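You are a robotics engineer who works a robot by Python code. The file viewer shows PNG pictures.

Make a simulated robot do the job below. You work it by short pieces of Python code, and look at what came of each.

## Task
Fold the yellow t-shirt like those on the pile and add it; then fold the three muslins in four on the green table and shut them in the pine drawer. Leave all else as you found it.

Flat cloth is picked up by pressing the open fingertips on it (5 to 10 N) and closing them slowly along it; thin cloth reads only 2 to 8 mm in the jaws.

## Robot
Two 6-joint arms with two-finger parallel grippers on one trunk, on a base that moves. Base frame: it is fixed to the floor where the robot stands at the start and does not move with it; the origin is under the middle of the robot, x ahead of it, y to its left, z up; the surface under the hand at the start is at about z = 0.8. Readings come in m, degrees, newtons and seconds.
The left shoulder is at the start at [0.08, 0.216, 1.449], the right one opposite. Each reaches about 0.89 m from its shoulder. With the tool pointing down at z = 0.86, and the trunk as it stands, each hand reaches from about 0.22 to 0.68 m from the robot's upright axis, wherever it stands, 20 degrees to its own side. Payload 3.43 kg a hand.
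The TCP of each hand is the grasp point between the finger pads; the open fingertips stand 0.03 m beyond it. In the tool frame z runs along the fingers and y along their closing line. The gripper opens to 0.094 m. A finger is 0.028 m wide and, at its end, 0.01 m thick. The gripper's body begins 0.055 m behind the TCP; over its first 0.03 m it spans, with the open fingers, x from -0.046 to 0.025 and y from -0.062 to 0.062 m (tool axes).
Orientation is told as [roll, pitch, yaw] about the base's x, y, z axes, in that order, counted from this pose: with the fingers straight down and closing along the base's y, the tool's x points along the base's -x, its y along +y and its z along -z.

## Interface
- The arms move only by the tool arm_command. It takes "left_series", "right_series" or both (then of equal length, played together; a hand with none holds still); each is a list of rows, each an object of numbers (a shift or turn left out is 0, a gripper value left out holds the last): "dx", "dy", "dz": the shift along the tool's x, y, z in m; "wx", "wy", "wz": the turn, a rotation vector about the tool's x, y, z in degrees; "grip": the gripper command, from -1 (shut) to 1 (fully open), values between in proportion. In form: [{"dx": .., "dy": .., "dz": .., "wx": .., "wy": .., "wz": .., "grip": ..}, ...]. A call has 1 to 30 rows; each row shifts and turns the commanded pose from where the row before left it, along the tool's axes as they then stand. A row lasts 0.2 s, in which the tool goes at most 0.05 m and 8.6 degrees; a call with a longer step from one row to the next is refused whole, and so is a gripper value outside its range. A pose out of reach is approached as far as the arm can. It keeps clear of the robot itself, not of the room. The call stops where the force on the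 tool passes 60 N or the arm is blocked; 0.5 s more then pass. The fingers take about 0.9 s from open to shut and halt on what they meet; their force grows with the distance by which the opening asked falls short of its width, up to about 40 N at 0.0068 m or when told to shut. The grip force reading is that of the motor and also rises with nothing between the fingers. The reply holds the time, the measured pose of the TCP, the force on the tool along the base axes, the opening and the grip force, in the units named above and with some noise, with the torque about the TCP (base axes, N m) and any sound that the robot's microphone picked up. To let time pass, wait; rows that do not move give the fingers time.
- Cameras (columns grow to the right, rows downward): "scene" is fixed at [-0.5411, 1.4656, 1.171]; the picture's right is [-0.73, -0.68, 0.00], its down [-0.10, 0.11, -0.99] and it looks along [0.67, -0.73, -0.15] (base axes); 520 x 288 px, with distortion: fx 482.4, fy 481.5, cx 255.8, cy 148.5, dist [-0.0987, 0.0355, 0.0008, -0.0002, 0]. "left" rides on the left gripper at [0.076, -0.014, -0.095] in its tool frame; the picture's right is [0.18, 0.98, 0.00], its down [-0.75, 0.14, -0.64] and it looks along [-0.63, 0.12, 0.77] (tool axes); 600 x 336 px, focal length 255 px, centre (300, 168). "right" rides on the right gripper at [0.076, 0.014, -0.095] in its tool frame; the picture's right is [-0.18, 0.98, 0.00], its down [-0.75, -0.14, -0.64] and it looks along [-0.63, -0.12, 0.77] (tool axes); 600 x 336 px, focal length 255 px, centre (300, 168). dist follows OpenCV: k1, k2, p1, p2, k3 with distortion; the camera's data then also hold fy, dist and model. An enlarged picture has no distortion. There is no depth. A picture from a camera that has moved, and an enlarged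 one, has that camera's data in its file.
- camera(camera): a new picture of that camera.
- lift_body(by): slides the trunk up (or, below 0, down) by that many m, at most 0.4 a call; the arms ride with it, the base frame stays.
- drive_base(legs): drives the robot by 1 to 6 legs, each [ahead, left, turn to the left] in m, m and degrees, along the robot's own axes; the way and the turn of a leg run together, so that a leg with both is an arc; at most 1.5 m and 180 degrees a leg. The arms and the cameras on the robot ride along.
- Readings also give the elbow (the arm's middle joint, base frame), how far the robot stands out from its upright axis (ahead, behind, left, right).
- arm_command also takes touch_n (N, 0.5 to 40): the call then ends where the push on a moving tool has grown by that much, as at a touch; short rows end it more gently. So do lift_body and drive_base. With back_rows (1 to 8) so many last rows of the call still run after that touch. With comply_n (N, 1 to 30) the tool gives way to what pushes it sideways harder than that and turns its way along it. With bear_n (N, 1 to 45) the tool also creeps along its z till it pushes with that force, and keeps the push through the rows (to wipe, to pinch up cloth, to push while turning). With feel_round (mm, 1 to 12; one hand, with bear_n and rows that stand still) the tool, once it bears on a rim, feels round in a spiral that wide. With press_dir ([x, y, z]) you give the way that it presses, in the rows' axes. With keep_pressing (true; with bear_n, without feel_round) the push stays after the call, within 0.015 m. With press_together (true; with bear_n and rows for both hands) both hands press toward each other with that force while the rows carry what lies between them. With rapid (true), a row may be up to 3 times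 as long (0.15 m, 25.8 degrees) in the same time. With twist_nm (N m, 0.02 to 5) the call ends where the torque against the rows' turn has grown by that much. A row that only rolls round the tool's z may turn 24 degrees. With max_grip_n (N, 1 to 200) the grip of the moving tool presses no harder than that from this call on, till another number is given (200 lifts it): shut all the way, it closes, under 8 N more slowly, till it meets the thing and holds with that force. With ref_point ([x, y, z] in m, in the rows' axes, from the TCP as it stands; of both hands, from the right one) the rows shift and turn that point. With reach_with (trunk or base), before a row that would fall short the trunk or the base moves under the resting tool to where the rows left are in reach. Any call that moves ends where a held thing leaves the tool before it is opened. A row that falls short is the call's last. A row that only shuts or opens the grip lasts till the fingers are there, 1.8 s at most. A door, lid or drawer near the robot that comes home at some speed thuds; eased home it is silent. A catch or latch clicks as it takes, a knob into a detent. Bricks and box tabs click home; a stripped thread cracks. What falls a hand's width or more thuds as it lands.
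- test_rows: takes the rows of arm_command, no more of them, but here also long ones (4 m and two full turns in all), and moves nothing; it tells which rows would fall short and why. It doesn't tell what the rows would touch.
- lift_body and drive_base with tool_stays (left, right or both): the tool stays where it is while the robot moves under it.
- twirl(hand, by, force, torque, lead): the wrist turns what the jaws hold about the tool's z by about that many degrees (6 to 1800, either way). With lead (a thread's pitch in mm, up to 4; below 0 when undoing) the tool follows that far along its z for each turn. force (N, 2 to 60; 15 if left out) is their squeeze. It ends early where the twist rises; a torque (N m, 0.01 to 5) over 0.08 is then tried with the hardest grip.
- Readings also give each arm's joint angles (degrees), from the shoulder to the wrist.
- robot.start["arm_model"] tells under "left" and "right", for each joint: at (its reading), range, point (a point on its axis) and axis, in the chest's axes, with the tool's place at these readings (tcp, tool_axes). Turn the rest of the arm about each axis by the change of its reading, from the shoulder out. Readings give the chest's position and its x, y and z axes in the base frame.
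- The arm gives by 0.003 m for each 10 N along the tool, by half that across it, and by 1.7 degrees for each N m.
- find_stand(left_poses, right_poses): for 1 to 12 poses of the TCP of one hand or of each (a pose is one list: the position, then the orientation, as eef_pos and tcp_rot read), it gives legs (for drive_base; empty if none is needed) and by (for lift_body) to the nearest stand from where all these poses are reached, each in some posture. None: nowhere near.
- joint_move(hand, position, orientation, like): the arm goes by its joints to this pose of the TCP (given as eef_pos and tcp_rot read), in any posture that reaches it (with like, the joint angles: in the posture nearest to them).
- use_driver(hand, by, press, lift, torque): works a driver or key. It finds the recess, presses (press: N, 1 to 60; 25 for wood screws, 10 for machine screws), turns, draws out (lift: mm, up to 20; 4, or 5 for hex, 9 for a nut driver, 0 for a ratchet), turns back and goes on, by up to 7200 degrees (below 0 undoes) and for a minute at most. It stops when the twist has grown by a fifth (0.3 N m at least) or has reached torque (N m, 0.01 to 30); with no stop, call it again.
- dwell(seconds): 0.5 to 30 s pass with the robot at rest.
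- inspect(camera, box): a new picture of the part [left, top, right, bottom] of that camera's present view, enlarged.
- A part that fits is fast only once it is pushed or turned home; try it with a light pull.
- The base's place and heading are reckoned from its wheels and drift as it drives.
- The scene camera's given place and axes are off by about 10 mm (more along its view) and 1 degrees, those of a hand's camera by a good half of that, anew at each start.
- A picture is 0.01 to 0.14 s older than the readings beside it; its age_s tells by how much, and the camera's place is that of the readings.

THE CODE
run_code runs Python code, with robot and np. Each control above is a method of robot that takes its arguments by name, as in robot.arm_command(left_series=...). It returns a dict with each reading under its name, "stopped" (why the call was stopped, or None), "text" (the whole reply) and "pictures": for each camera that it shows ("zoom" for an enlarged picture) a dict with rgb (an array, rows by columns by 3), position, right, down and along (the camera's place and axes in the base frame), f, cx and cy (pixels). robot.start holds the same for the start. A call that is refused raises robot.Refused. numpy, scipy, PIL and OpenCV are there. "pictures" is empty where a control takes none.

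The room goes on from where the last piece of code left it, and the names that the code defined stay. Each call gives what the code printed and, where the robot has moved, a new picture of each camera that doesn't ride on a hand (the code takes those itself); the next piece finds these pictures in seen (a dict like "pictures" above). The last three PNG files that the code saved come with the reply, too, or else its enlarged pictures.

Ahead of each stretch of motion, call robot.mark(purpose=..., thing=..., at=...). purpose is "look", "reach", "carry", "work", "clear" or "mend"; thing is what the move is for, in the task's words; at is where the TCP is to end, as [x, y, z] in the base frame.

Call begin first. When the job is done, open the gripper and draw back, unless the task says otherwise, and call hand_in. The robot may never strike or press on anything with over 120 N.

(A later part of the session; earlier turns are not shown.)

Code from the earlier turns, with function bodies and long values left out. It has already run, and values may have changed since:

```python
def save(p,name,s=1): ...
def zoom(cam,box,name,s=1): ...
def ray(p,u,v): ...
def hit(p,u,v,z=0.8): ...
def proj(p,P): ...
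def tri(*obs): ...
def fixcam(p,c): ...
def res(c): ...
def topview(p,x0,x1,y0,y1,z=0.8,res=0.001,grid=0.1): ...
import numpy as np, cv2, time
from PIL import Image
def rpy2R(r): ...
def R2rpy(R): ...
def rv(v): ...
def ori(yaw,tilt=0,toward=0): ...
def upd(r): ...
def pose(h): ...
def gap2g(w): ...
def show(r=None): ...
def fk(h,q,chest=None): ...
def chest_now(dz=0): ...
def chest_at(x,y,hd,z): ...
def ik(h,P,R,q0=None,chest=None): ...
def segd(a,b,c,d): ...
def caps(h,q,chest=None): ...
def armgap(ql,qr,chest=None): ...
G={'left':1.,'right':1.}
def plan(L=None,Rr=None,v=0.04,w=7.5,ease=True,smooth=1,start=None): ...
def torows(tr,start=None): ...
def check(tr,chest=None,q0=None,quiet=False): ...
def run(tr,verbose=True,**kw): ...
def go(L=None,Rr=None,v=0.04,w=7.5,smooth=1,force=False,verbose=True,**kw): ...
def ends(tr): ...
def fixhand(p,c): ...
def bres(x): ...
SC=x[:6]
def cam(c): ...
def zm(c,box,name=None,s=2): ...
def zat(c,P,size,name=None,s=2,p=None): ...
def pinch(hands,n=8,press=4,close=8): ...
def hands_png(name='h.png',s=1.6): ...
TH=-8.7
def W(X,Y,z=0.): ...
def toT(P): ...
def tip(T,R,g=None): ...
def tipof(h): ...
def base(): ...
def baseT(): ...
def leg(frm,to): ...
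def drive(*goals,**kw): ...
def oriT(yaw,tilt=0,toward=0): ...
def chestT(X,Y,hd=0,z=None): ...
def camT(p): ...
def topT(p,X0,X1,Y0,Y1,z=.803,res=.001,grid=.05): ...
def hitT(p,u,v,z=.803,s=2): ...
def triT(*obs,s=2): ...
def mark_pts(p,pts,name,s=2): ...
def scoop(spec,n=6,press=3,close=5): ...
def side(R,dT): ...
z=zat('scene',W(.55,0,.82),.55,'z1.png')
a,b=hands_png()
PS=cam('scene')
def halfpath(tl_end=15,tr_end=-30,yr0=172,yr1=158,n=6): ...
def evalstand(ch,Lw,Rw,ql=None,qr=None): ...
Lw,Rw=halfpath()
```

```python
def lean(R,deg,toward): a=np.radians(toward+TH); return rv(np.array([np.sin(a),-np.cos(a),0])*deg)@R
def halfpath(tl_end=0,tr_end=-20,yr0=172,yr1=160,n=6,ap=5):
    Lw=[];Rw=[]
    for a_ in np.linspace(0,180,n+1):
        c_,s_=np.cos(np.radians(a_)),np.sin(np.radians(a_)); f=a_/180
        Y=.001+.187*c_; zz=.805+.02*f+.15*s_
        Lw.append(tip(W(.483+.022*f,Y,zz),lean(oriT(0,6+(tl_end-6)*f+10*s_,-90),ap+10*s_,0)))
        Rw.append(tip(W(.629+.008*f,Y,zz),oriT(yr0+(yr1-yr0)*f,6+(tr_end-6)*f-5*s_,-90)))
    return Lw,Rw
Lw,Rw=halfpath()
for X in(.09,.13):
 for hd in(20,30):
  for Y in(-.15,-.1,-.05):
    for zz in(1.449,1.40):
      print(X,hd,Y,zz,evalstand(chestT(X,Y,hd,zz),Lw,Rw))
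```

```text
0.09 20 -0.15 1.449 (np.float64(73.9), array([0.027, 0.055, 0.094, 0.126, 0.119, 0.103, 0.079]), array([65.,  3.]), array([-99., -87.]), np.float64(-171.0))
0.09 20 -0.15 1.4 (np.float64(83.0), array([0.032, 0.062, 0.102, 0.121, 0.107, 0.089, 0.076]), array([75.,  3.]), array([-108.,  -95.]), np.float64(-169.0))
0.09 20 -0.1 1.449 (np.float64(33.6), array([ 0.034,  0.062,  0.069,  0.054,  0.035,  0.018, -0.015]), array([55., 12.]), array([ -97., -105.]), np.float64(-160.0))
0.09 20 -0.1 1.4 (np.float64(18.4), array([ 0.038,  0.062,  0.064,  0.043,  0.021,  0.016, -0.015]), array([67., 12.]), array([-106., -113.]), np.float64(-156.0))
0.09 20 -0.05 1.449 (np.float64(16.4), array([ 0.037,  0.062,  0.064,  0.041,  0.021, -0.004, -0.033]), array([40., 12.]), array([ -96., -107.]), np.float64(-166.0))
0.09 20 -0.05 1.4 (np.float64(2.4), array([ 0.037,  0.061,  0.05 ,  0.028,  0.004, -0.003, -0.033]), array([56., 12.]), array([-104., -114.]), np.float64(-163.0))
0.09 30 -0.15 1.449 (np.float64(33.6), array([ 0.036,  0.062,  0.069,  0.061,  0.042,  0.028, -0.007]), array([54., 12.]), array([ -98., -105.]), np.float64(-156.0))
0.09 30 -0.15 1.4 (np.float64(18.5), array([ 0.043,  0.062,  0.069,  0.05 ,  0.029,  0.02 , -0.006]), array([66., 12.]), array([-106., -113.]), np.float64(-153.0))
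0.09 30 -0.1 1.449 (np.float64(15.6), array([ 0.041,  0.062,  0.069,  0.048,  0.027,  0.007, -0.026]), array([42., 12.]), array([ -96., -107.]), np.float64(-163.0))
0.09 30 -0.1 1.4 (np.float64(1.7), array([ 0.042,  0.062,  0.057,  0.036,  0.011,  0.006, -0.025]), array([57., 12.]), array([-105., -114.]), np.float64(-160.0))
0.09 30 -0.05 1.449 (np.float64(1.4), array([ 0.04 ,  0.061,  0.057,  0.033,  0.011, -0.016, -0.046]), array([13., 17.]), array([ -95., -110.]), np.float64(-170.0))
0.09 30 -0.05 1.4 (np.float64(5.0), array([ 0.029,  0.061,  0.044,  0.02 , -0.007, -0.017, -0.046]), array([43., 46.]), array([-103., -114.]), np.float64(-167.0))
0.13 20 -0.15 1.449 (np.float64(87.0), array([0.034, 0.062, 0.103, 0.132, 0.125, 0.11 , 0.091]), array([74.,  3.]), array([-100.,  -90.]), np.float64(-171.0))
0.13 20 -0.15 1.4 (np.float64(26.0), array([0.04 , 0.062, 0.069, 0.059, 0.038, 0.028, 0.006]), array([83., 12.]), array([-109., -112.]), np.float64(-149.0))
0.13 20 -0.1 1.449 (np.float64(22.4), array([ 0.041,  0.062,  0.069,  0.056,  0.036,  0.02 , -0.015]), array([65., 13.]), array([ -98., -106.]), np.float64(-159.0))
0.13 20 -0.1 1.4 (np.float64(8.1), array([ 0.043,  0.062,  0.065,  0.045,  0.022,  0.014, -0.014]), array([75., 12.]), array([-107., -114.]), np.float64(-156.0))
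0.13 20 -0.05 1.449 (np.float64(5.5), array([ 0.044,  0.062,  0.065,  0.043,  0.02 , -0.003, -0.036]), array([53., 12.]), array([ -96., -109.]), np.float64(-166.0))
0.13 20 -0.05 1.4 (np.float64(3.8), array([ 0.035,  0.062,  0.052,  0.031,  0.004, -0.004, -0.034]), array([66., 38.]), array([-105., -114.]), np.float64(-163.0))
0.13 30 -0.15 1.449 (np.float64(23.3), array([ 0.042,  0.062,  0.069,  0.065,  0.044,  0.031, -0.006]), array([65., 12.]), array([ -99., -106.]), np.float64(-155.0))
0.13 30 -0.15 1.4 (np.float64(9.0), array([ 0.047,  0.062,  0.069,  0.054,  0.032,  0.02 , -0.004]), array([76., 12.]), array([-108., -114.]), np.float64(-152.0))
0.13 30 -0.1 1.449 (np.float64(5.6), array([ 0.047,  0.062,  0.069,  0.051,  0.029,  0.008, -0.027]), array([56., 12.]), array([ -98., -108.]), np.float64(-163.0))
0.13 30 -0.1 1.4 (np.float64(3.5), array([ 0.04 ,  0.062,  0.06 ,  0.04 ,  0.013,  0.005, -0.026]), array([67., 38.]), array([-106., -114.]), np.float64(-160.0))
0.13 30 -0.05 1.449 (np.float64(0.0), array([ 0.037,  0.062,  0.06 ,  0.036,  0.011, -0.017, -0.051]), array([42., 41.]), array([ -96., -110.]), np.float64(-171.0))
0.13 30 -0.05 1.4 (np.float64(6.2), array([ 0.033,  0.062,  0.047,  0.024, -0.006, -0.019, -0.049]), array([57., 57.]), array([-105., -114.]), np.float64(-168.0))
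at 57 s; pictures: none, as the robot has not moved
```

```python
Lw,Rw=halfpath(tl_end=-18,tr_end=-22,yr0=178,yr1=172)
for X in(.11,.14):
 for hd in(25,35):
  for Y in(-.05,-.01,.03):
    for zz in(1.449,):
      print(X,hd,Y,zz,evalstand(chestT(X,Y,hd,zz),Lw[:3],Rw[:3]),evalstand(chestT(X,Y-.187,hd,zz),Lw[4:],Rw[4:]))
```

```text
0.11 25 -0.05 1.449 (np.float64(2.6), array([0.043, 0.057, 0.055]), array([84., 12.]), array([ -97., -103.]), np.float64(-137.0)) (np.float64(0.0), array([ 0.058,  0.011, -0.034]), array([64., 83.]), array([-100.,  -99.]), np.float64(-155.0))
0.11 25 -0.01 1.449 (np.float64(0.0), array([0.031, 0.05 , 0.045]), array([84., 39.]), array([ -96., -105.]), np.float64(-141.0)) (np.float64(0.0), array([ 0.047, -0.003, -0.048]), array([57., 85.]), array([-100., -101.]), np.float64(-160.0))
0.11 25 0.03 1.449 (np.float64(0.0), array([0.022, 0.042, 0.035]), array([84., 52.]), array([ -96., -107.]), np.float64(-145.0)) (np.float64(0.0), array([ 0.037, -0.017, -0.062]), array([47., 86.]), array([-100., -103.]), np.float64(-166.0))
0.11 35 -0.05 1.449 (np.float64(0.0), array([0.034, 0.056, 0.049]), array([76., 45.]), array([ -96., -106.]), np.float64(-138.0)) (np.float64(0.0), array([ 0.051,  0.004, -0.043]), array([54., 89.]), array([ -98., -101.]), np.float64(-158.0))
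0.11 35 -0.01 1.449 (np.float64(0.0), array([0.026, 0.048, 0.039]), array([76., 57.]), array([ -95., -107.]), np.float64(-142.0)) (np.float64(0.0), array([ 0.04 , -0.011, -0.058]), array([46., 91.]), array([ -98., -103.]), np.float64(-164.0))
0.11 35 0.03 1.449 (np.float64(0.0), array([0.018, 0.04 , 0.027]), array([76., 65.]), array([ -94., -108.]), np.float64(-147.0)) (np.float64(0.0), array([ 0.029, -0.028, -0.073]), array([32., 91.]), array([ -98., -105.]), np.float64(-170.0))
0.14 25 -0.05 1.449 (np.float64(0.0), array([0.04 , 0.061, 0.057]), array([90., 32.]), array([ -97., -104.]), np.float64(-134.0)) (np.float64(0.0), array([ 0.06 ,  0.016, -0.03 ]), array([71., 88.]), array([-100., -100.]), np.float64(-153.0))
0.14 25 -0.01 1.449 (np.float64(0.0), array([0.033, 0.055, 0.047]), array([90., 49.]), array([ -97., -106.]), np.float64(-138.0)) (np.float64(0.0), array([ 0.049,  0.002, -0.046]), array([64., 90.]), array([-101., -102.]), np.float64(-159.0))
0.14 25 0.03 1.449 (np.float64(0.0), array([0.025, 0.047, 0.037]), array([89., 60.]), array([ -96., -107.]), np.float64(-143.0)) (np.float64(0.0), array([ 0.038, -0.014, -0.061]), array([56., 92.]), array([-101., -104.]), np.float64(-165.0))
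0.14 35 -0.05 1.449 (np.float64(0.0), array([0.037, 0.06 , 0.052]), array([82., 53.]), array([ -97., -106.]), np.float64(-135.0)) (np.float64(0.0), array([ 0.054,  0.009, -0.039]), array([63., 94.]), array([ -99., -102.]), np.float64(-157.0))
0.14 35 -0.01 1.449 (np.float64(0.0), array([0.031, 0.054, 0.041]), array([83., 63.]), array([ -96., -108.]), np.float64(-140.0)) (np.float64(0.0), array([ 0.043, -0.007, -0.056]), array([56., 96.]), array([ -99., -103.]), np.float64(-163.0))
0.14 35 0.03 1.449 (np.float64(0.0), array([0.023, 0.046, 0.03 ]), array([82., 71.]), array([ -96., -109.]), np.float64(-145.0)) (np.float64(0.0), array([ 0.032, -0.026, -0.073]), array([46., 96.]), array([ -99., -105.]), np.float64(-170.0))
at 57 s; pictures: none, as the robot has not moved
```

```python
for tl,tr_,ap in((12,-25,8),(18,-28,5)):
 Lw,Rw=halfpath(tl_end=tl,tr_end=tr_,yr0=176,yr1=165,ap=ap)
 for X,Y,hd,zz in((.14,-.09,30,1.449),(.14,-.09,30,1.42),(.14,-.13,38,1.449),(.14,-.15,40,1.42),(.14,-.06,22,1.43),(.16,-.12,32,1.43)):
      print(tl,tr_,X,Y,hd,zz,evalstand(chestT(X,Y,hd,zz),Lw,Rw))
```

```text
12 -25 0.14 -0.09 30 1.449 (np.float64(2.0), array([0.06 , 0.071, 0.078, 0.065, 0.043, 0.034, 0.021]), array([67., 12.]), array([ -94., -108.]), np.float64(-171.0))
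12 -25 0.14 -0.09 30 1.42 (np.float64(0.0), array([0.052, 0.071, 0.074, 0.059, 0.034, 0.022, 0.023]), array([73., 38.]), array([ -99., -113.]), np.float64(-171.0))
12 -25 0.14 -0.13 38 1.449 (np.float64(0.5), array([0.062, 0.071, 0.078, 0.072, 0.05 , 0.039, 0.029]), array([67., 12.]), array([ -96., -107.]), np.float64(-171.0))
12 -25 0.14 -0.15 40 1.42 (np.float64(0.0), array([0.058, 0.071, 0.078, 0.071, 0.049, 0.034, 0.036]), array([74., 31.]), array([-101., -112.]), np.float64(-167.0))
12 -25 0.14 -0.06 22 1.43 (np.float64(1.2), array([0.052, 0.071, 0.073, 0.057, 0.033, 0.025, 0.02 ]), array([72., 27.]), array([ -96., -111.]), np.float64(-171.0))
12 -25 0.16 -0.12 32 1.43 (np.float64(0.0), array([0.059, 0.071, 0.078, 0.072, 0.05 , 0.036, 0.034]), array([78., 28.]), array([ -99., -110.]), np.float64(-169.0))
18 -28 0.14 -0.09 30 1.449 (np.float64(4.0), array([0.049, 0.066, 0.073, 0.071, 0.052, 0.043, 0.049]), array([67., 12.]), array([ -97., -107.]), np.float64(-171.0))
18 -28 0.14 -0.09 30 1.42 (np.float64(1.8), array([0.041, 0.066, 0.073, 0.065, 0.045, 0.032, 0.047]), array([73., 38.]), array([-102., -112.]), np.float64(-171.0))
18 -28 0.14 -0.13 38 1.449 (np.float64(2.4), array([0.051, 0.066, 0.073, 0.076, 0.058, 0.047, 0.054]), array([66., 12.]), array([ -99., -106.]), np.float64(-171.0))
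18 -28 0.14 -0.15 40 1.42 (np.float64(0.0), array([0.047, 0.066, 0.073, 0.076, 0.057, 0.044, 0.055]), array([73., 31.]), array([-104., -111.]), np.float64(-169.0))
18 -28 0.14 -0.06 22 1.43 (np.float64(3.0), array([0.041, 0.066, 0.073, 0.063, 0.043, 0.034, 0.048]), array([73., 27.]), array([ -99., -110.]), np.float64(-171.0))
18 -28 0.16 -0.12 32 1.43 (np.float64(0.0), array([0.048, 0.066, 0.073, 0.076, 0.059, 0.045, 0.055]), array([78., 28.]), array([-103., -109.]), np.float64(-171.0))
at 57 s; pictures: none, as the robot has not moved
```

```python
def relmap(wp,stand):
    """a waypoint meant for after the drive to 'stand' (table frame), as seen from the present stand"""
    b=baseT(); A=rv([0,0,b[2]-stand[2]]); P=W(b[0],b[1])+A@(np.array(wp[0])-W(stand[0],stand[1])); return (P,A@wp[1])+tuple(wp[2:])
ST=(.105,-.11,33)
Lw,Rw=halfpath(tl_end=14,tr_end=-25,yr0=176,yr1=163,ap=8)
for zz in(1.42,1.40,1.38): print(zz,evalstand(chestT(*ST,zz),Lw,Rw))
hl=relmap(tip(W(.47,.20,.93),lean(oriT(0,10,-90),15,0),gap2g(.05)),ST); hr=relmap(tip(W(.625,.185,.92),oriT(176,0,-90),gap2g(.05)),ST)
print(toT(hl[0]),toT(hr[0]),R2rpy(hl[1]),R2rpy(hr[1]))
robot.mark(purpose='clear',thing='yellow t-shirt',at=hl[0].tolist())
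Lw=[tip(W(.523,.196,.818),oriT(-90,-15),gap2g(.02)),tip(W(.54,.196,.855),oriT(-90,-12),gap2g(.025)),tip(W(.52,.17,.915),oriT(-70,0),gap2g(.04)),hl]
Rw=[tip(W(.598,-.134,.828),oriT(106,-8),gap2g(.022)),tip(W(.612,-.134,.865),oriT(106,0),gap2g(.025)),tip(W(.605,-.09,.91),oriT(118,0),gap2g(.04)),hr]
tr=plan(Lw,Rw,v=[.003,.02,.04,.04]); check(tr)
```

```text
1.42 (np.float64(1.6), array([0.056, 0.071, 0.075, 0.061, 0.039, 0.029, 0.038]), array([67., 12.]), array([ -99., -112.]), np.float64(-167.0))
1.4 (np.float64(0.8), array([0.05 , 0.071, 0.071, 0.057, 0.035, 0.022, 0.038]), array([71., 30.]), array([-102., -114.]), np.float64(-166.0))
1.38 (np.float64(5.5), array([0.048, 0.071, 0.067, 0.054, 0.032, 0.016, 0.032]), array([75., 39.]), array([-106., -114.]), np.float64(-164.0))
[0.4923 0.0785 0.9585] [ 0.6188 -0.0257  0.95  ] [-10.  -15.  -41.1] [  0.    0.  134.9]
left rows 14 bad [] err [0. 0.] qmin [ -13.    4.    0.   57.    1. -105.  -88.] qmax [ -3.  23.   0. 104.  15. -96. -18.] step 9.0 lowest link 0.909
right rows 14 bad [] err [0. 0.] qmin [ -19.   27.    0.   44.    0.  -97. -124.] qmax [ -8.  33.   0.  69.   1. -85. -97.] step 7.0 lowest link 0.922
arm gap 0.088 at 13
at 57 s; pictures: none, as the robot has not moved
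```

```python
r=run(tr)
z=zat('scene',W(.55,0,.82),.55,'z1.png'); a,b=hands_png()
Image.fromarray(np.hstack([topT(a,.42,.72,-.3,.3,z=.808),topT(b,.42,.72,-.3,.3,z=.808)])).save('t1.png')
```

```text
left [0.4985 0.003  0.9575] [-9.7, -14.8, -41.4] F [-1.0, -0.4, 1.1] gap 0.0484 0.0 q [-13.3, 4.3, 0.0, 103.6, 14.3, -97.0, -18.2]
right [ 0.608  -0.1188  0.9487] [0.3, 0.1, 134.6] F [0.0, -0.1, -1.0] gap 0.0511 0.0 q [-19.4, 33.1, 0.0, 61.4, -0.3, -94.7, -123.3]
t 60.5 base [0.0221, 0.0005, -8.1] chest [0.0218, -0.0015, 1.449] out [0.67, 0.38, 0.32, 0.31]
  > left joints allow a turn about the tool's z of: [150.0, -190.0]
  > right joints allow a turn about the tool's z of: [290.0, -40.0]
wall 13.9
at 61 s; pictures: scene, z1.png, h.png, t1.png
```

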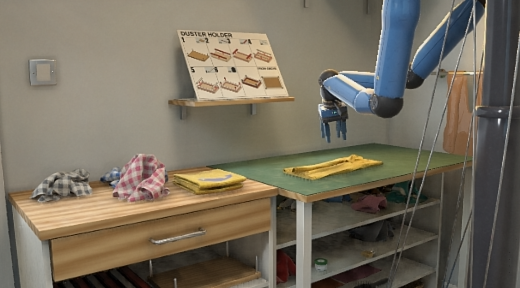

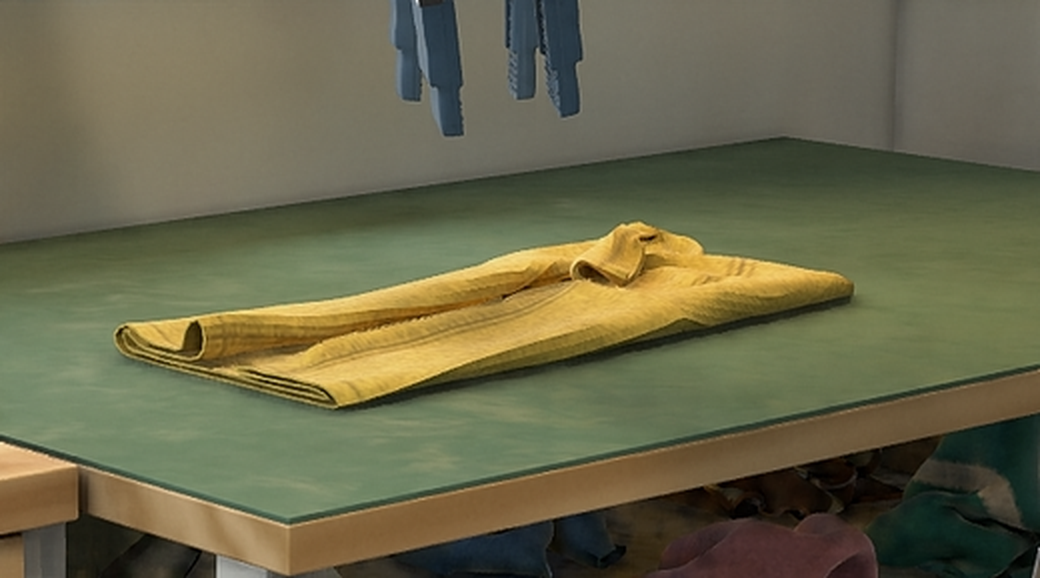

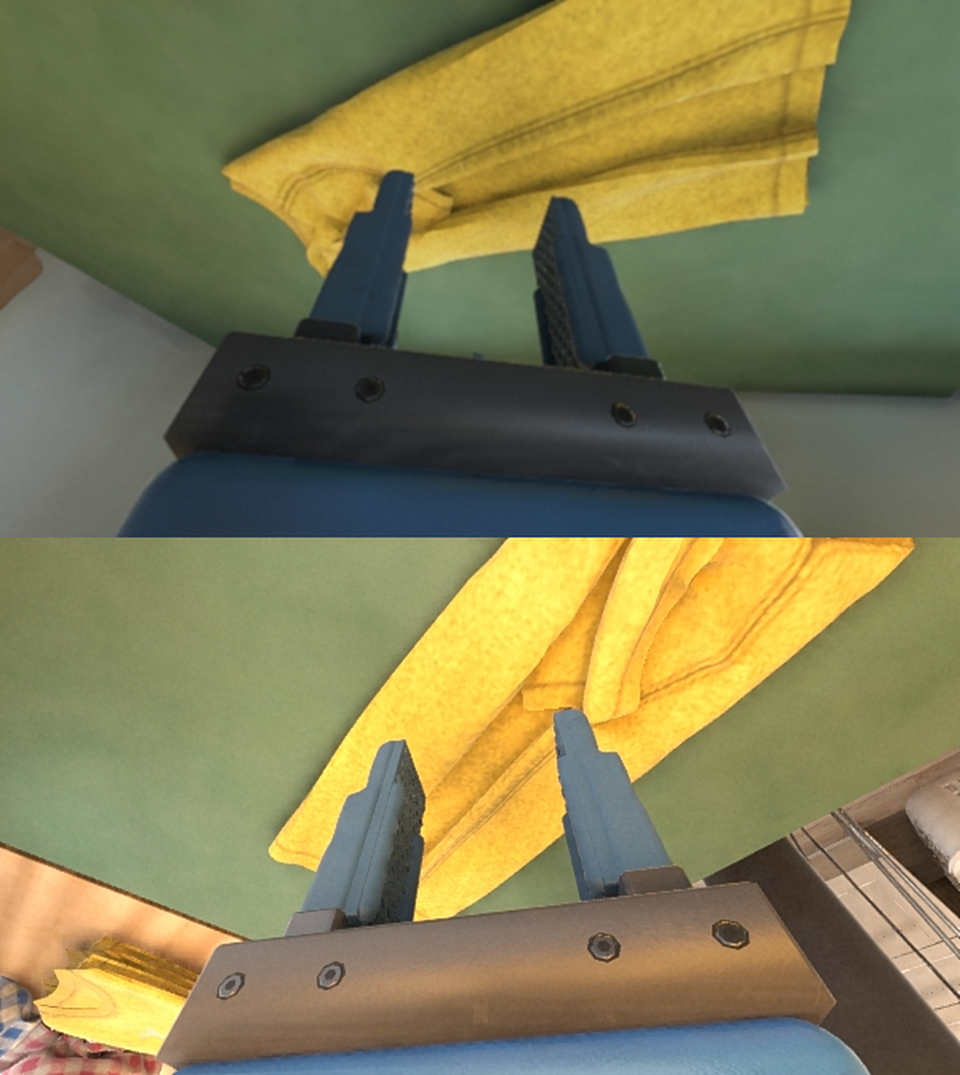

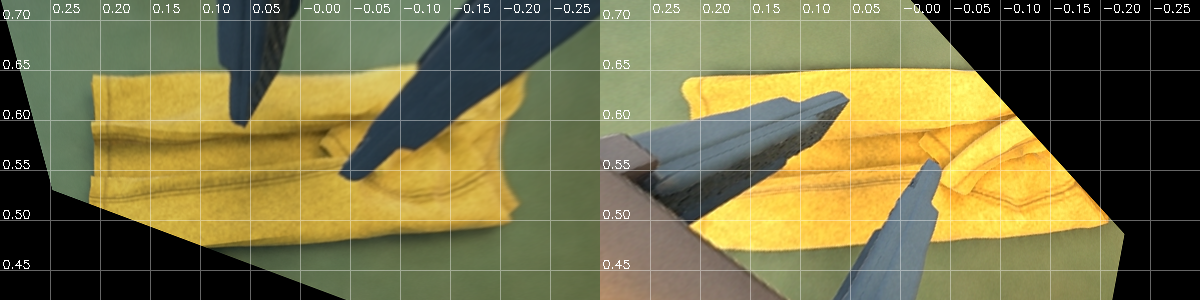

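```python
robot.mark(purpose='reach',thing='yellow t-shirt, hem corners',at=W(.48,.19,.835).tolist())
r=drive((.12,-.11,33))
r=upd(robot.lift_body(by=-.035)); show(r)
print(toT(tipof('left')),toT(tipof('right')))
z=zat('scene',W(.55,.15,.86),.45); mark_pts(z,[tipof(h)+s*pose(h)[1][:,1]*.03 for h in('left','right') for s in(-1,1)],'z1.png'); a,b=hands_png()
Image.fromarray(np.hstack([topT(a,.42,.72,0,.3,z=.808,res=.0005),topT(b,.42,.72,0,.3,z=.808,res=.0005)])).save('t1.png')
```

```text
STOPPED: stopped in leg 1: the robot was blocked (the scanner: something stands in an arm's way); the commanded pose is now the measured one
left [0.5103 0.0758 0.9579] [-9.7, -14.8, -22.3] F [-0.5, -1.0, 2.3] gap 0.0484 0.1 q [-13.4, 4.3, 0.0, 103.7, 14.3, -97.1, -18.1]
right [ 0.6542 -0.0025  0.949 ] [0.3, 0.1, 153.8] F [-0.8, -0.5, -0.4] gap 0.0511 0.1 q [-19.5, 33.2, 0.0, 61.3, -0.3, -94.7, -123.2]
t 67.4 base [0.0603, -0.0852, 11.1] chest [0.0616, -0.0843, 1.449] out [0.68, 0.36, 0.36, 0.35]
  > stops so far: 1
  > stopped in leg 1: the robot was blocked (the scanner: something stands in an arm's way); the commanded pose is now the measured one
baseT [ 0.0725 -0.0751 19.8   ]
left [0.5102 0.0754 0.9234] [-9.7, -14.9, -22.3] F [-0.9, -2.1, 1.0] gap 0.0484 0.0 q [-13.5, 4.3, 0.0, 103.6, 14.3, -97.1, -18.1]
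right [ 0.6542 -0.0025  0.9142] [0.3, 0.1, 153.8] F [-1.1, -1.0, -0.1] gap 0.0511 0.0 q [-19.4, 33.3, 0.0, 61.1, -0.3, -94.5, -123.2]
t 68.5 base [0.0603, -0.0852, 11.1] chest [0.061, -0.0845, 1.4144] out [0.68, 0.36, 0.36, 0.35]
  > stops so far: 1
[0.4991 0.145  0.8948] [0.6471 0.0963 0.8842]
at 68 s; pictures: scene, z1.png, h.png, t1.png
```

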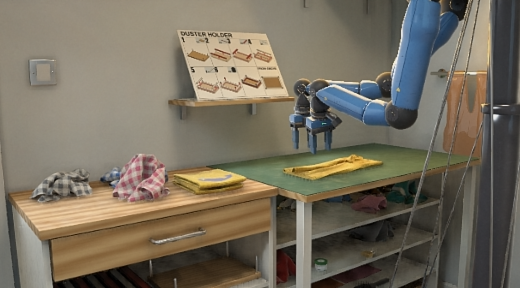

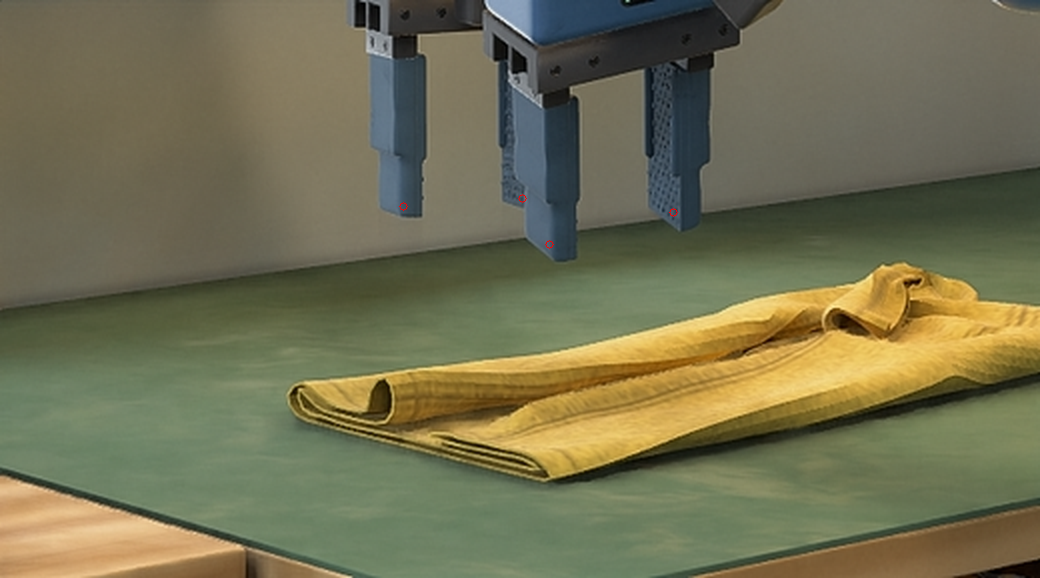

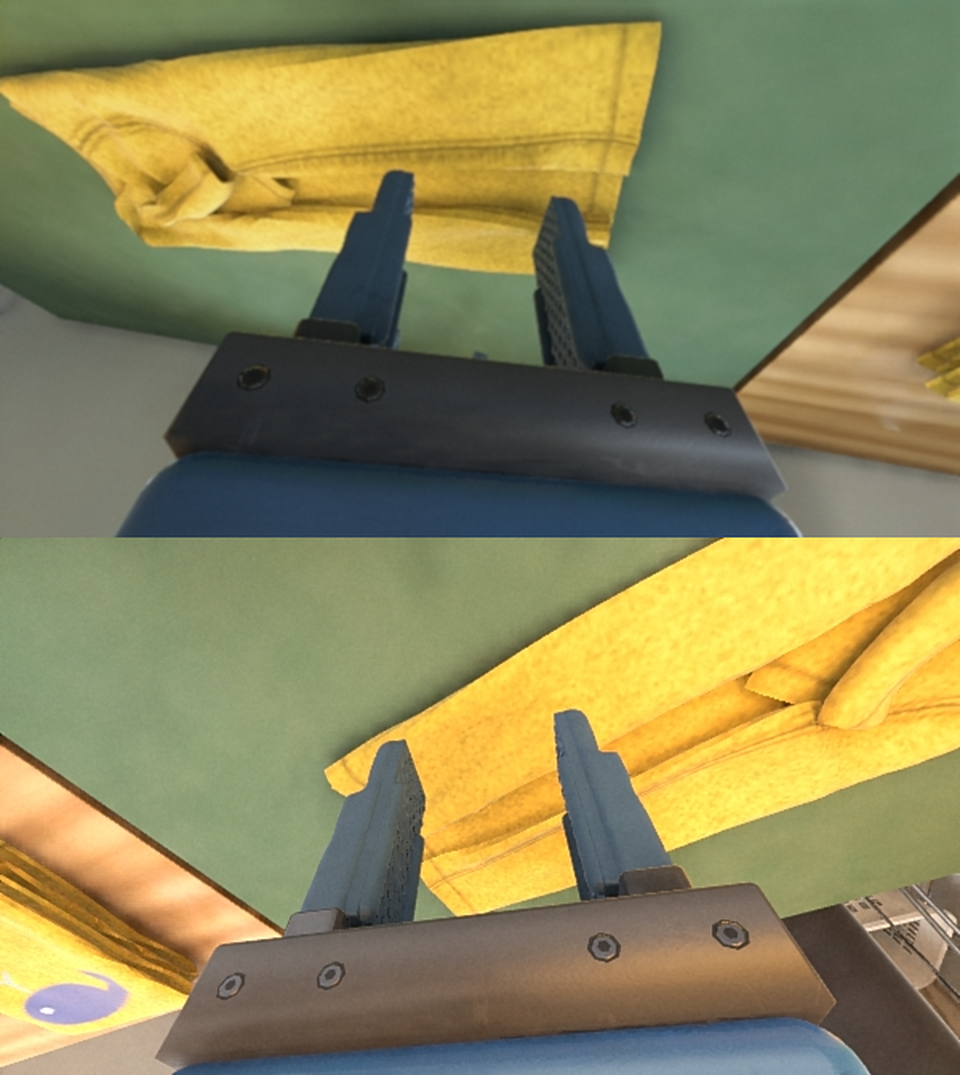

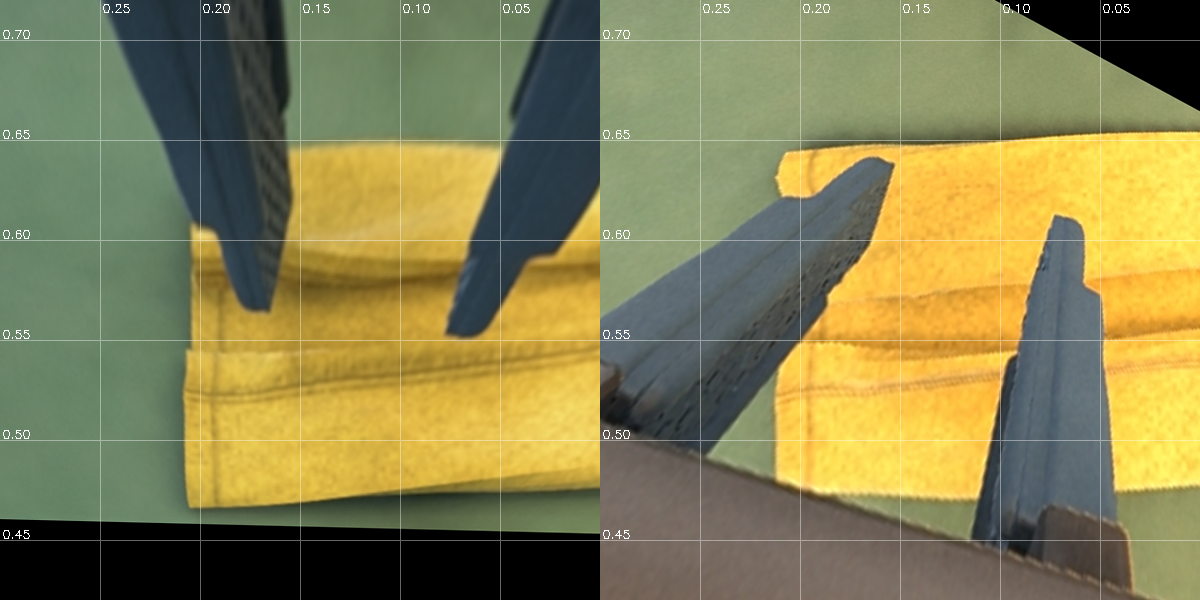

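```python
zs=zm('scene',[160,20,310,125],'z1.png')
def hitX(p,u,v,X,s=2): o,d=ray(p,u/s,v/s); o=toT(o);d=toT(d); return o+d*(X-o[0])/d[0]
def hitY(p,u,v,Y,s=2): o,d=ray(p,u/s,v/s); o=toT(o);d=toT(d); return o+d*(Y-o[1])/d[1]
w=hitX(PS,505,300,.947,3); print(w); f=hitY(PS,575,308,w[1],3); print(f); print(hitX(seen['scene'] and fixcam(seen['scene'],SC),293,97,f[0],1))
print(hitX(PS,530,90,.94,3),hitX(PS,800,102,.94,3))
```

```text
[0.947  0.5253 1.0786]
[0.7616 0.5253 1.0751]
[0.7616 0.0502 1.0779]
[0.94   0.4838 1.3466] [0.94   0.0466 1.3478]
at 68 s; pictures: z1.png
```

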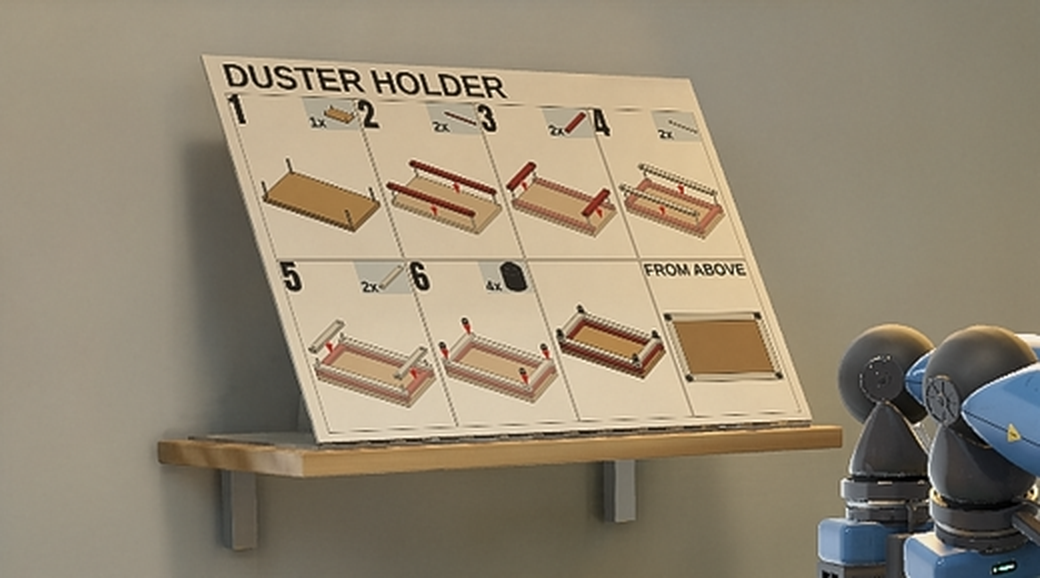

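```python
MOUNT={}
for h,p in(('left',a),('right',b)):
    P,R=pose(h); MOUNT[h]=(R.T@(p['position']-P),R.T@np.stack([p['right'],p['down'],p['along']],1))
def camat(h,P,R):
    t,M=MOUNT[h]; M=R@M; return dict(position=np.array(P)+R@t,right=M[:,0],down=M[:,1],along=M[:,2],f=254.6,cx=300.,cy=168.)
ca=camat('left',[0.4796,0.1897,1.1869],rpy2R([36.5,0.1,-90.2])); cb=camat('right',[0.4693,-0.1901,1.1641],rpy2R([-34.8,-0.1,89.9]))
print(triT((ca,574,302),(cb,350,793-537.6),s=1.6),triT((ca,558,296),(cb,338,812-537.6),s=1.6))
Lw,Rw=halfpath(tl_end=14,tr_end=-25,yr0=176,yr1=163,ap=8)
bt=baseT()
for st in(tuple(bt),(.12,-.10,30),(.12,-.11,33),(.11,-.08,27)):
    print(st,evalstand(chestT(*st),Lw,Rw))
```

```text
(array([0.7471, 0.0701, 1.0731]), array([0.009, 0.009])) (array([0.7346, 0.0759, 1.0786]), array([0.01, 0.01]))
(np.float64(0.07249360325962668), np.float64(-0.0750986516951925), np.float64(19.799999999999997)) (np.float64(19.4), array([0.045, 0.071, 0.072, 0.057, 0.038, 0.033, 0.042]), array([66., 12.]), array([ -99., -110.]), np.float64(-166.0))
(0.12, -0.1, 30) (np.float64(0.0), array([0.053, 0.071, 0.075, 0.06 , 0.038, 0.027, 0.037]), array([72., 25.]), array([-100., -113.]), np.float64(-167.0))
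(0.12, -0.11, 33) (np.float64(0.0), array([0.053, 0.071, 0.075, 0.061, 0.039, 0.027, 0.037]), array([72., 29.]), array([-100., -113.]), np.float64(-167.0))
(0.11, -0.08, 27) (np.float64(0.0), array([0.051, 0.071, 0.07 , 0.055, 0.033, 0.024, 0.033]), array([70., 22.]), array([ -99., -113.]), np.float64(-168.0))
at 68 s; pictures: none, as the robot has not moved
```

```python
ST=(.12,-.105,31)
hl=relmap(tip(W(.475,.20,.875),lean(oriT(0,8,-90),18,0)),ST); hr=relmap(tip(W(.62,.185,.865),lean(oriT(176,3,-90),10,0)),ST)
r=go([hl],[hr])
r=drive(ST)
print(toT(tipof('left')),toT(tipof('right')))
z=zat('scene',W(.55,.15,.86),.45); mark_pts(z,[tipof(h)+s*pose(h)[1][:,1]*.03 for h in('left','right') for s in(-1,1)],'z1.png'); a,b=hands_png()
Image.fromarray(np.hstack([topT(a,.42,.72,0,.3,z=.806,res=.0005),topT(b,.42,.72,0,.3,z=.808,res=.0005)])).save('t1.png')
```

```text
left rows 3 bad [] err [0. 0.] qmin [-13.  -2.   0. 105.  13. -94. -18.] qmax [-12.   1.   0. 106.  14. -90. -18.] step 3.0 lowest link 0.965
right rows 3 bad [] err [0. 0.] qmin [ -27.   29.    0.   63.  -10.  -93. -121.] qmax [ -23.   31.    0.   65.   -5.  -91. -118.] step 4.0 lowest link 0.961
arm gap 0.065 at 2
left [0.4907 0.0879 0.903 ] [-8.3, -18.0, -19.9] F [-1.2, -1.2, 1.0] gap 0.0484 0.0 q [-12.0, -1.7, 0.0, 106.4, 13.6, -90.3, -18.5]
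right [0.6251 0.0205 0.8941] [2.3, 10.4, 156.0] F [-0.7, -0.5, -1.4] gap 0.0511 0.1 q [-27.0, 28.5, 0.0, 65.0, -10.3, -90.6, -118.1]
t 69.6 base [0.0604, -0.0853, 11.1] chest [0.0623, -0.0845, 1.4144] out [0.64, 0.36, 0.36, 0.35]
  > left joints allow a turn about the tool's z of: [150.0, -190.0]
  > right joints allow a turn about the tool's z of: [290.0, -50.0]
  > stops so far: 1
wall 1.7
left [0.4928 0.1306 0.9025] [-8.2, -18.0, -8.8] F [-1.1, -2.2, 1.2] gap 0.0484 0.1 q [-12.0, -1.7, 0.0, 106.4, 13.6, -90.2, -18.5]
right [0.6374 0.0902 0.8938] [2.3, 10.3, 167.1] F [-1.1, 0.7, -1.4] gap 0.0511 0.0 q [-27.0, 28.5, 0.0, 65.0, -10.2, -90.7, -118.1]
t 71.2 base [0.1037, -0.1215, 22.3] chest [0.1056, -0.1215, 1.4144] out [0.64, 0.36, 0.37, 0.35]
  > stops so far: 1
baseT [ 0.1209 -0.1044 31.    ]
[0.4765 0.1993 0.8743] [0.6217 0.184  0.8643]
at 71 s; pictures: scene, z1.png, h.png, t1.png
```

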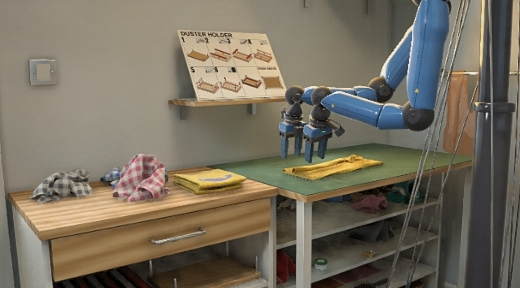

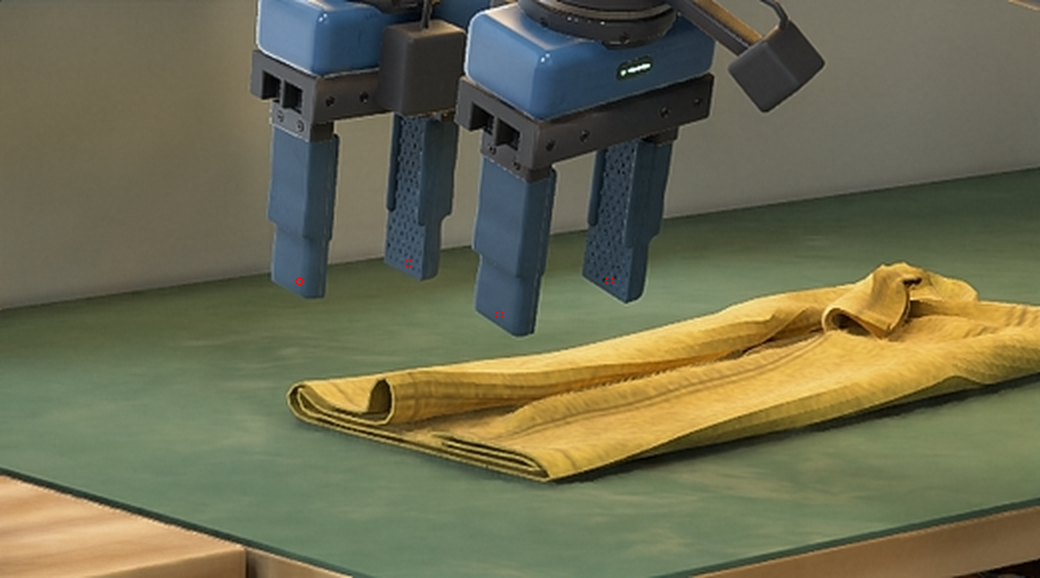

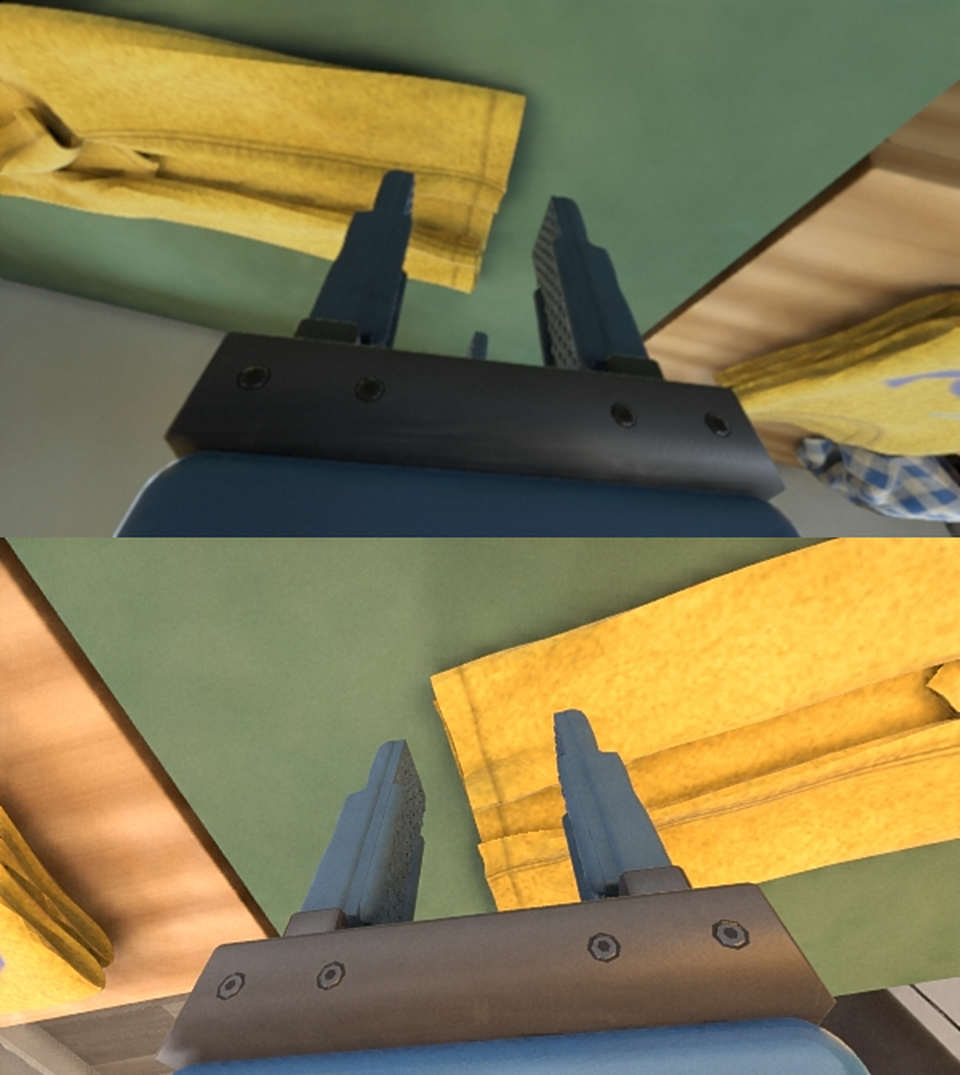

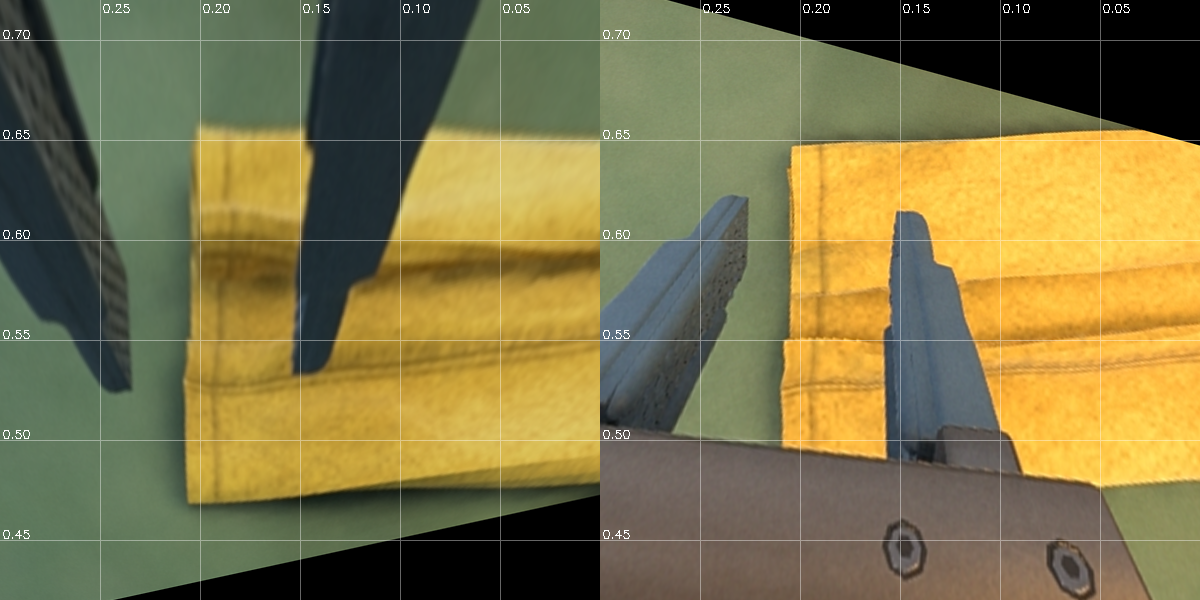

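```python
RL=lean(oriT(0,7,-90),4,0); RR=oriT(179,7,-90)
Lw=[tip(W(.478,.1925,.84),RL,gap2g(.045)),tip(W(.478,.1925,.81),RL)]
Rw=[tip(W(.636,.1915,.84),RR,gap2g(.045)),tip(W(.636,.1915,.81),RR)]
r=go(Lw,Rw,v=[.025,.018])
robot.mark(purpose='work',thing='yellow t-shirt: pinch the hem corners',at=W(.478,.172,.836).tolist())
r=scoop({'left':side(RL,(0,-1)),'right':side(RR,(0,-1))},n=8,press=4)
zm('left',[170,60,390,183],'z2.png'); zm('right',[190,60,410,183],'z3.png'); z=zat('scene',W(.55,.18,.82),.25,'z1.png')
```

```text
left rows 5 bad [] err [0. 0.] qmin [-16.   2.   0.  88.   8. -96. -16.] qmax [-14.   6.   0. 101.  11. -92. -14.] step 6.0 lowest link 0.907
right rows 5 bad [] err [0.2 0.1] qmin [ -25.   34.    0.   12.   -7.  -89. -124.] qmax [ -24.   51.    0.   54.   -4.  -69. -121.] step 12.0 lowest link 0.907
arm gap 0.048 at 2
left [0.4991 0.1225 0.8404] [-7.0, -4.2, -8.7] F [-0.4, -0.8, 2.6] gap 0.0452 0.0 q [-16.4, 5.9, 0.0, 88.0, 7.8, -91.5, -14.4]
right [0.6573 0.0976 0.8411] [7.0, 0.4, 170.4] F [-0.4, 0.2, -0.2] gap 0.0452 0.1 q [-23.6, 50.8, 0.0, 13.7, -4.6, -70.1, -122.7]
t 72.6 base [0.1035, -0.1214, 22.3] chest [0.1042, -0.1204, 1.4154] out [0.68, 0.36, 0.37, 0.35]
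  > left joints allow a turn about the tool's z of: [150.0, -180.0]
  > right joints allow a turn about the tool's z of: [290.0, -50.0]
  > stops so far: 1
wall 4.5
left [0.4989 0.1226 0.8388] [-7.0, -4.3, -8.7] F [0.3, -1.5, 2.4] gap 0.0452 0.1 q [-16.4, 5.9, 0.0, 87.8, 7.8, -91.3, -14.5]
right [0.6561 0.0967 0.8387] [7.0, 0.4, 170.4] F [-0.1, 0.2, -0.4] gap 0.0452 0.0 q [-23.6, 50.4, 0.0, 14.0, -4.6, -70.0, -122.7]
t 73.2 base [0.1035, -0.1214, 22.3] chest [0.104, -0.1205, 1.4152] out [0.68, 0.36, 0.37, 0.35]
  > right hand out of reach, approached as far as the arm can: row 1 (row 1: the arm is stretched; short by 0.0 m and 0.0 degrees)
  > left joints allow a turn about the tool's z of: [150.0, -180.0]
  > right joints allow a turn about the tool's z of: [40.0, -20.0]
  > stops so far: 1
at 73 s; pictures: scene, z2.png, z3.png, z1.png
```

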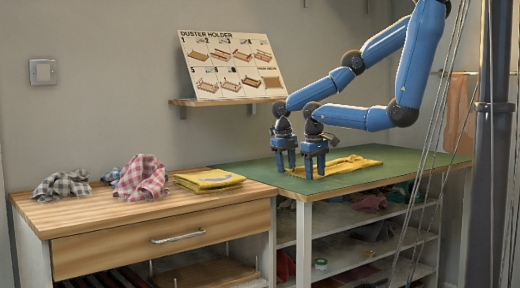

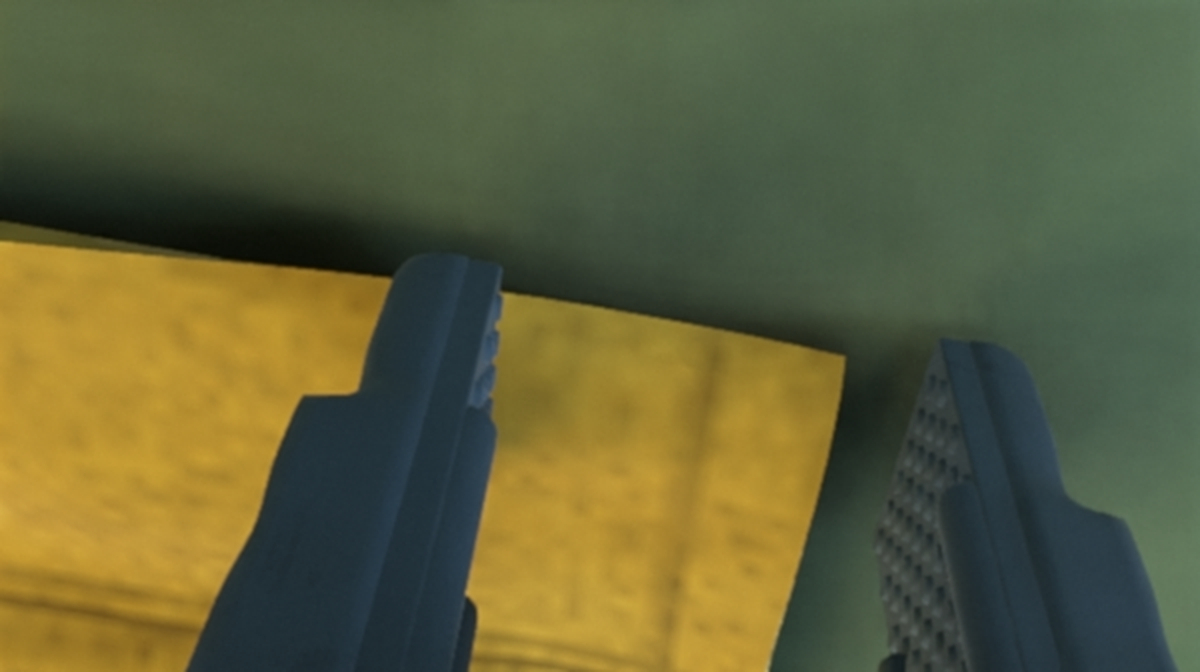

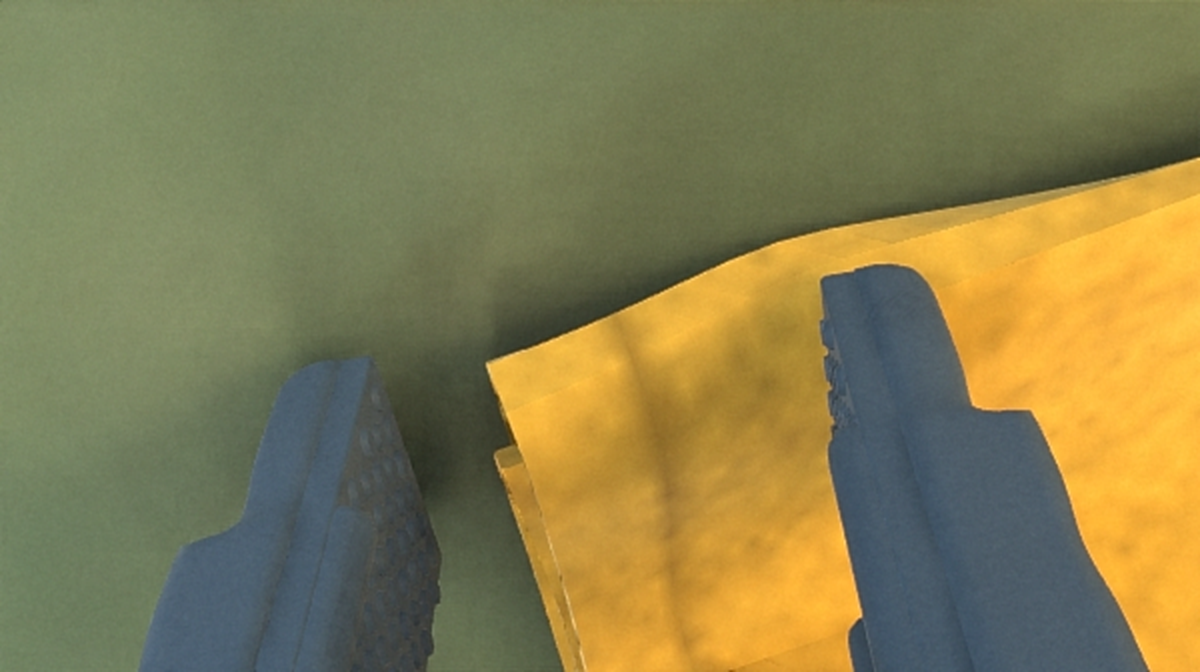

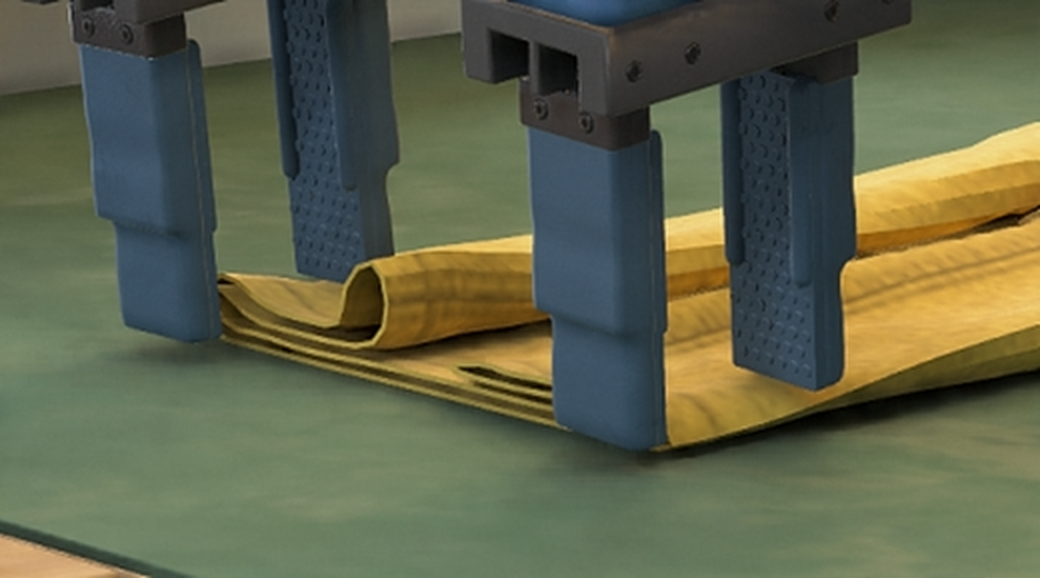

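```python
G['left']=G['right']=gap2g(.045)
r=upd(robot.lift_body(by=-.03,tool_stays='both')); show(r)
if not r['stopped']:
    r=scoop({'left':side(RL,(0,-1)),'right':side(RR,(0,-1))},n=8,press=4)
zm('left',[170,60,390,183],'z2.png'); zm('right',[190,60,410,183],'z3.png'); z=zat('scene',W(.55,.18,.82),.25,'z1.png')
```

```text
left [0.4989 0.1226 0.8386] [-7.0, -4.3, -8.7] F [0.0, -1.5, 2.8] gap 0.0452 0.0 q [-16.4, 5.9, 0.0, 87.7, 7.8, -91.3, -14.5]
right [0.656  0.0966 0.8387] [7.0, 0.4, 170.4] F [-0.2, 0.1, -0.7] gap 0.0452 0.1 q [-23.6, 51.6, 0.0, 11.6, -4.6, -68.8, -122.6]
t 75.2 base [0.1035, -0.1214, 22.3] chest [0.1038, -0.1205, 1.4151] out [0.68, 0.36, 0.37, 0.35]
  > right hand out of reach, approached as far as the arm can: row 1
  > stops so far: 1
left [0.4991 0.1226 0.8371] [-7.0, -4.2, -8.7] F [-0.2, -1.8, 2.6] gap 0.0452 0.1 q [-16.4, 6.0, 0.0, 87.4, 7.8, -91.0, -14.5]
right [0.6552 0.0958 0.8363] [7.0, 0.5, 170.4] F [-0.5, 0.3, -0.1] gap 0.0452 0.0 q [-23.6, 51.2, 0.0, 11.8, -4.6, -68.6, -122.6]
t 75.7 base [0.1035, -0.1214, 22.3] chest [0.1038, -0.1205, 1.4151] out [0.68, 0.36, 0.37, 0.35]
  > right hand out of reach, approached as far as the arm can: row 1 (row 1: the arm is stretched; short by 0.0 m and 0.0 degrees)
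  > left joints allow a turn about the tool's z of: [150.0, -180.0]
  > right joints allow a turn about the tool's z of: [10.0, -30.0]
  > stops so far: 1
at 76 s; pictures: scene, z2.png, z3.png, z1.png
```

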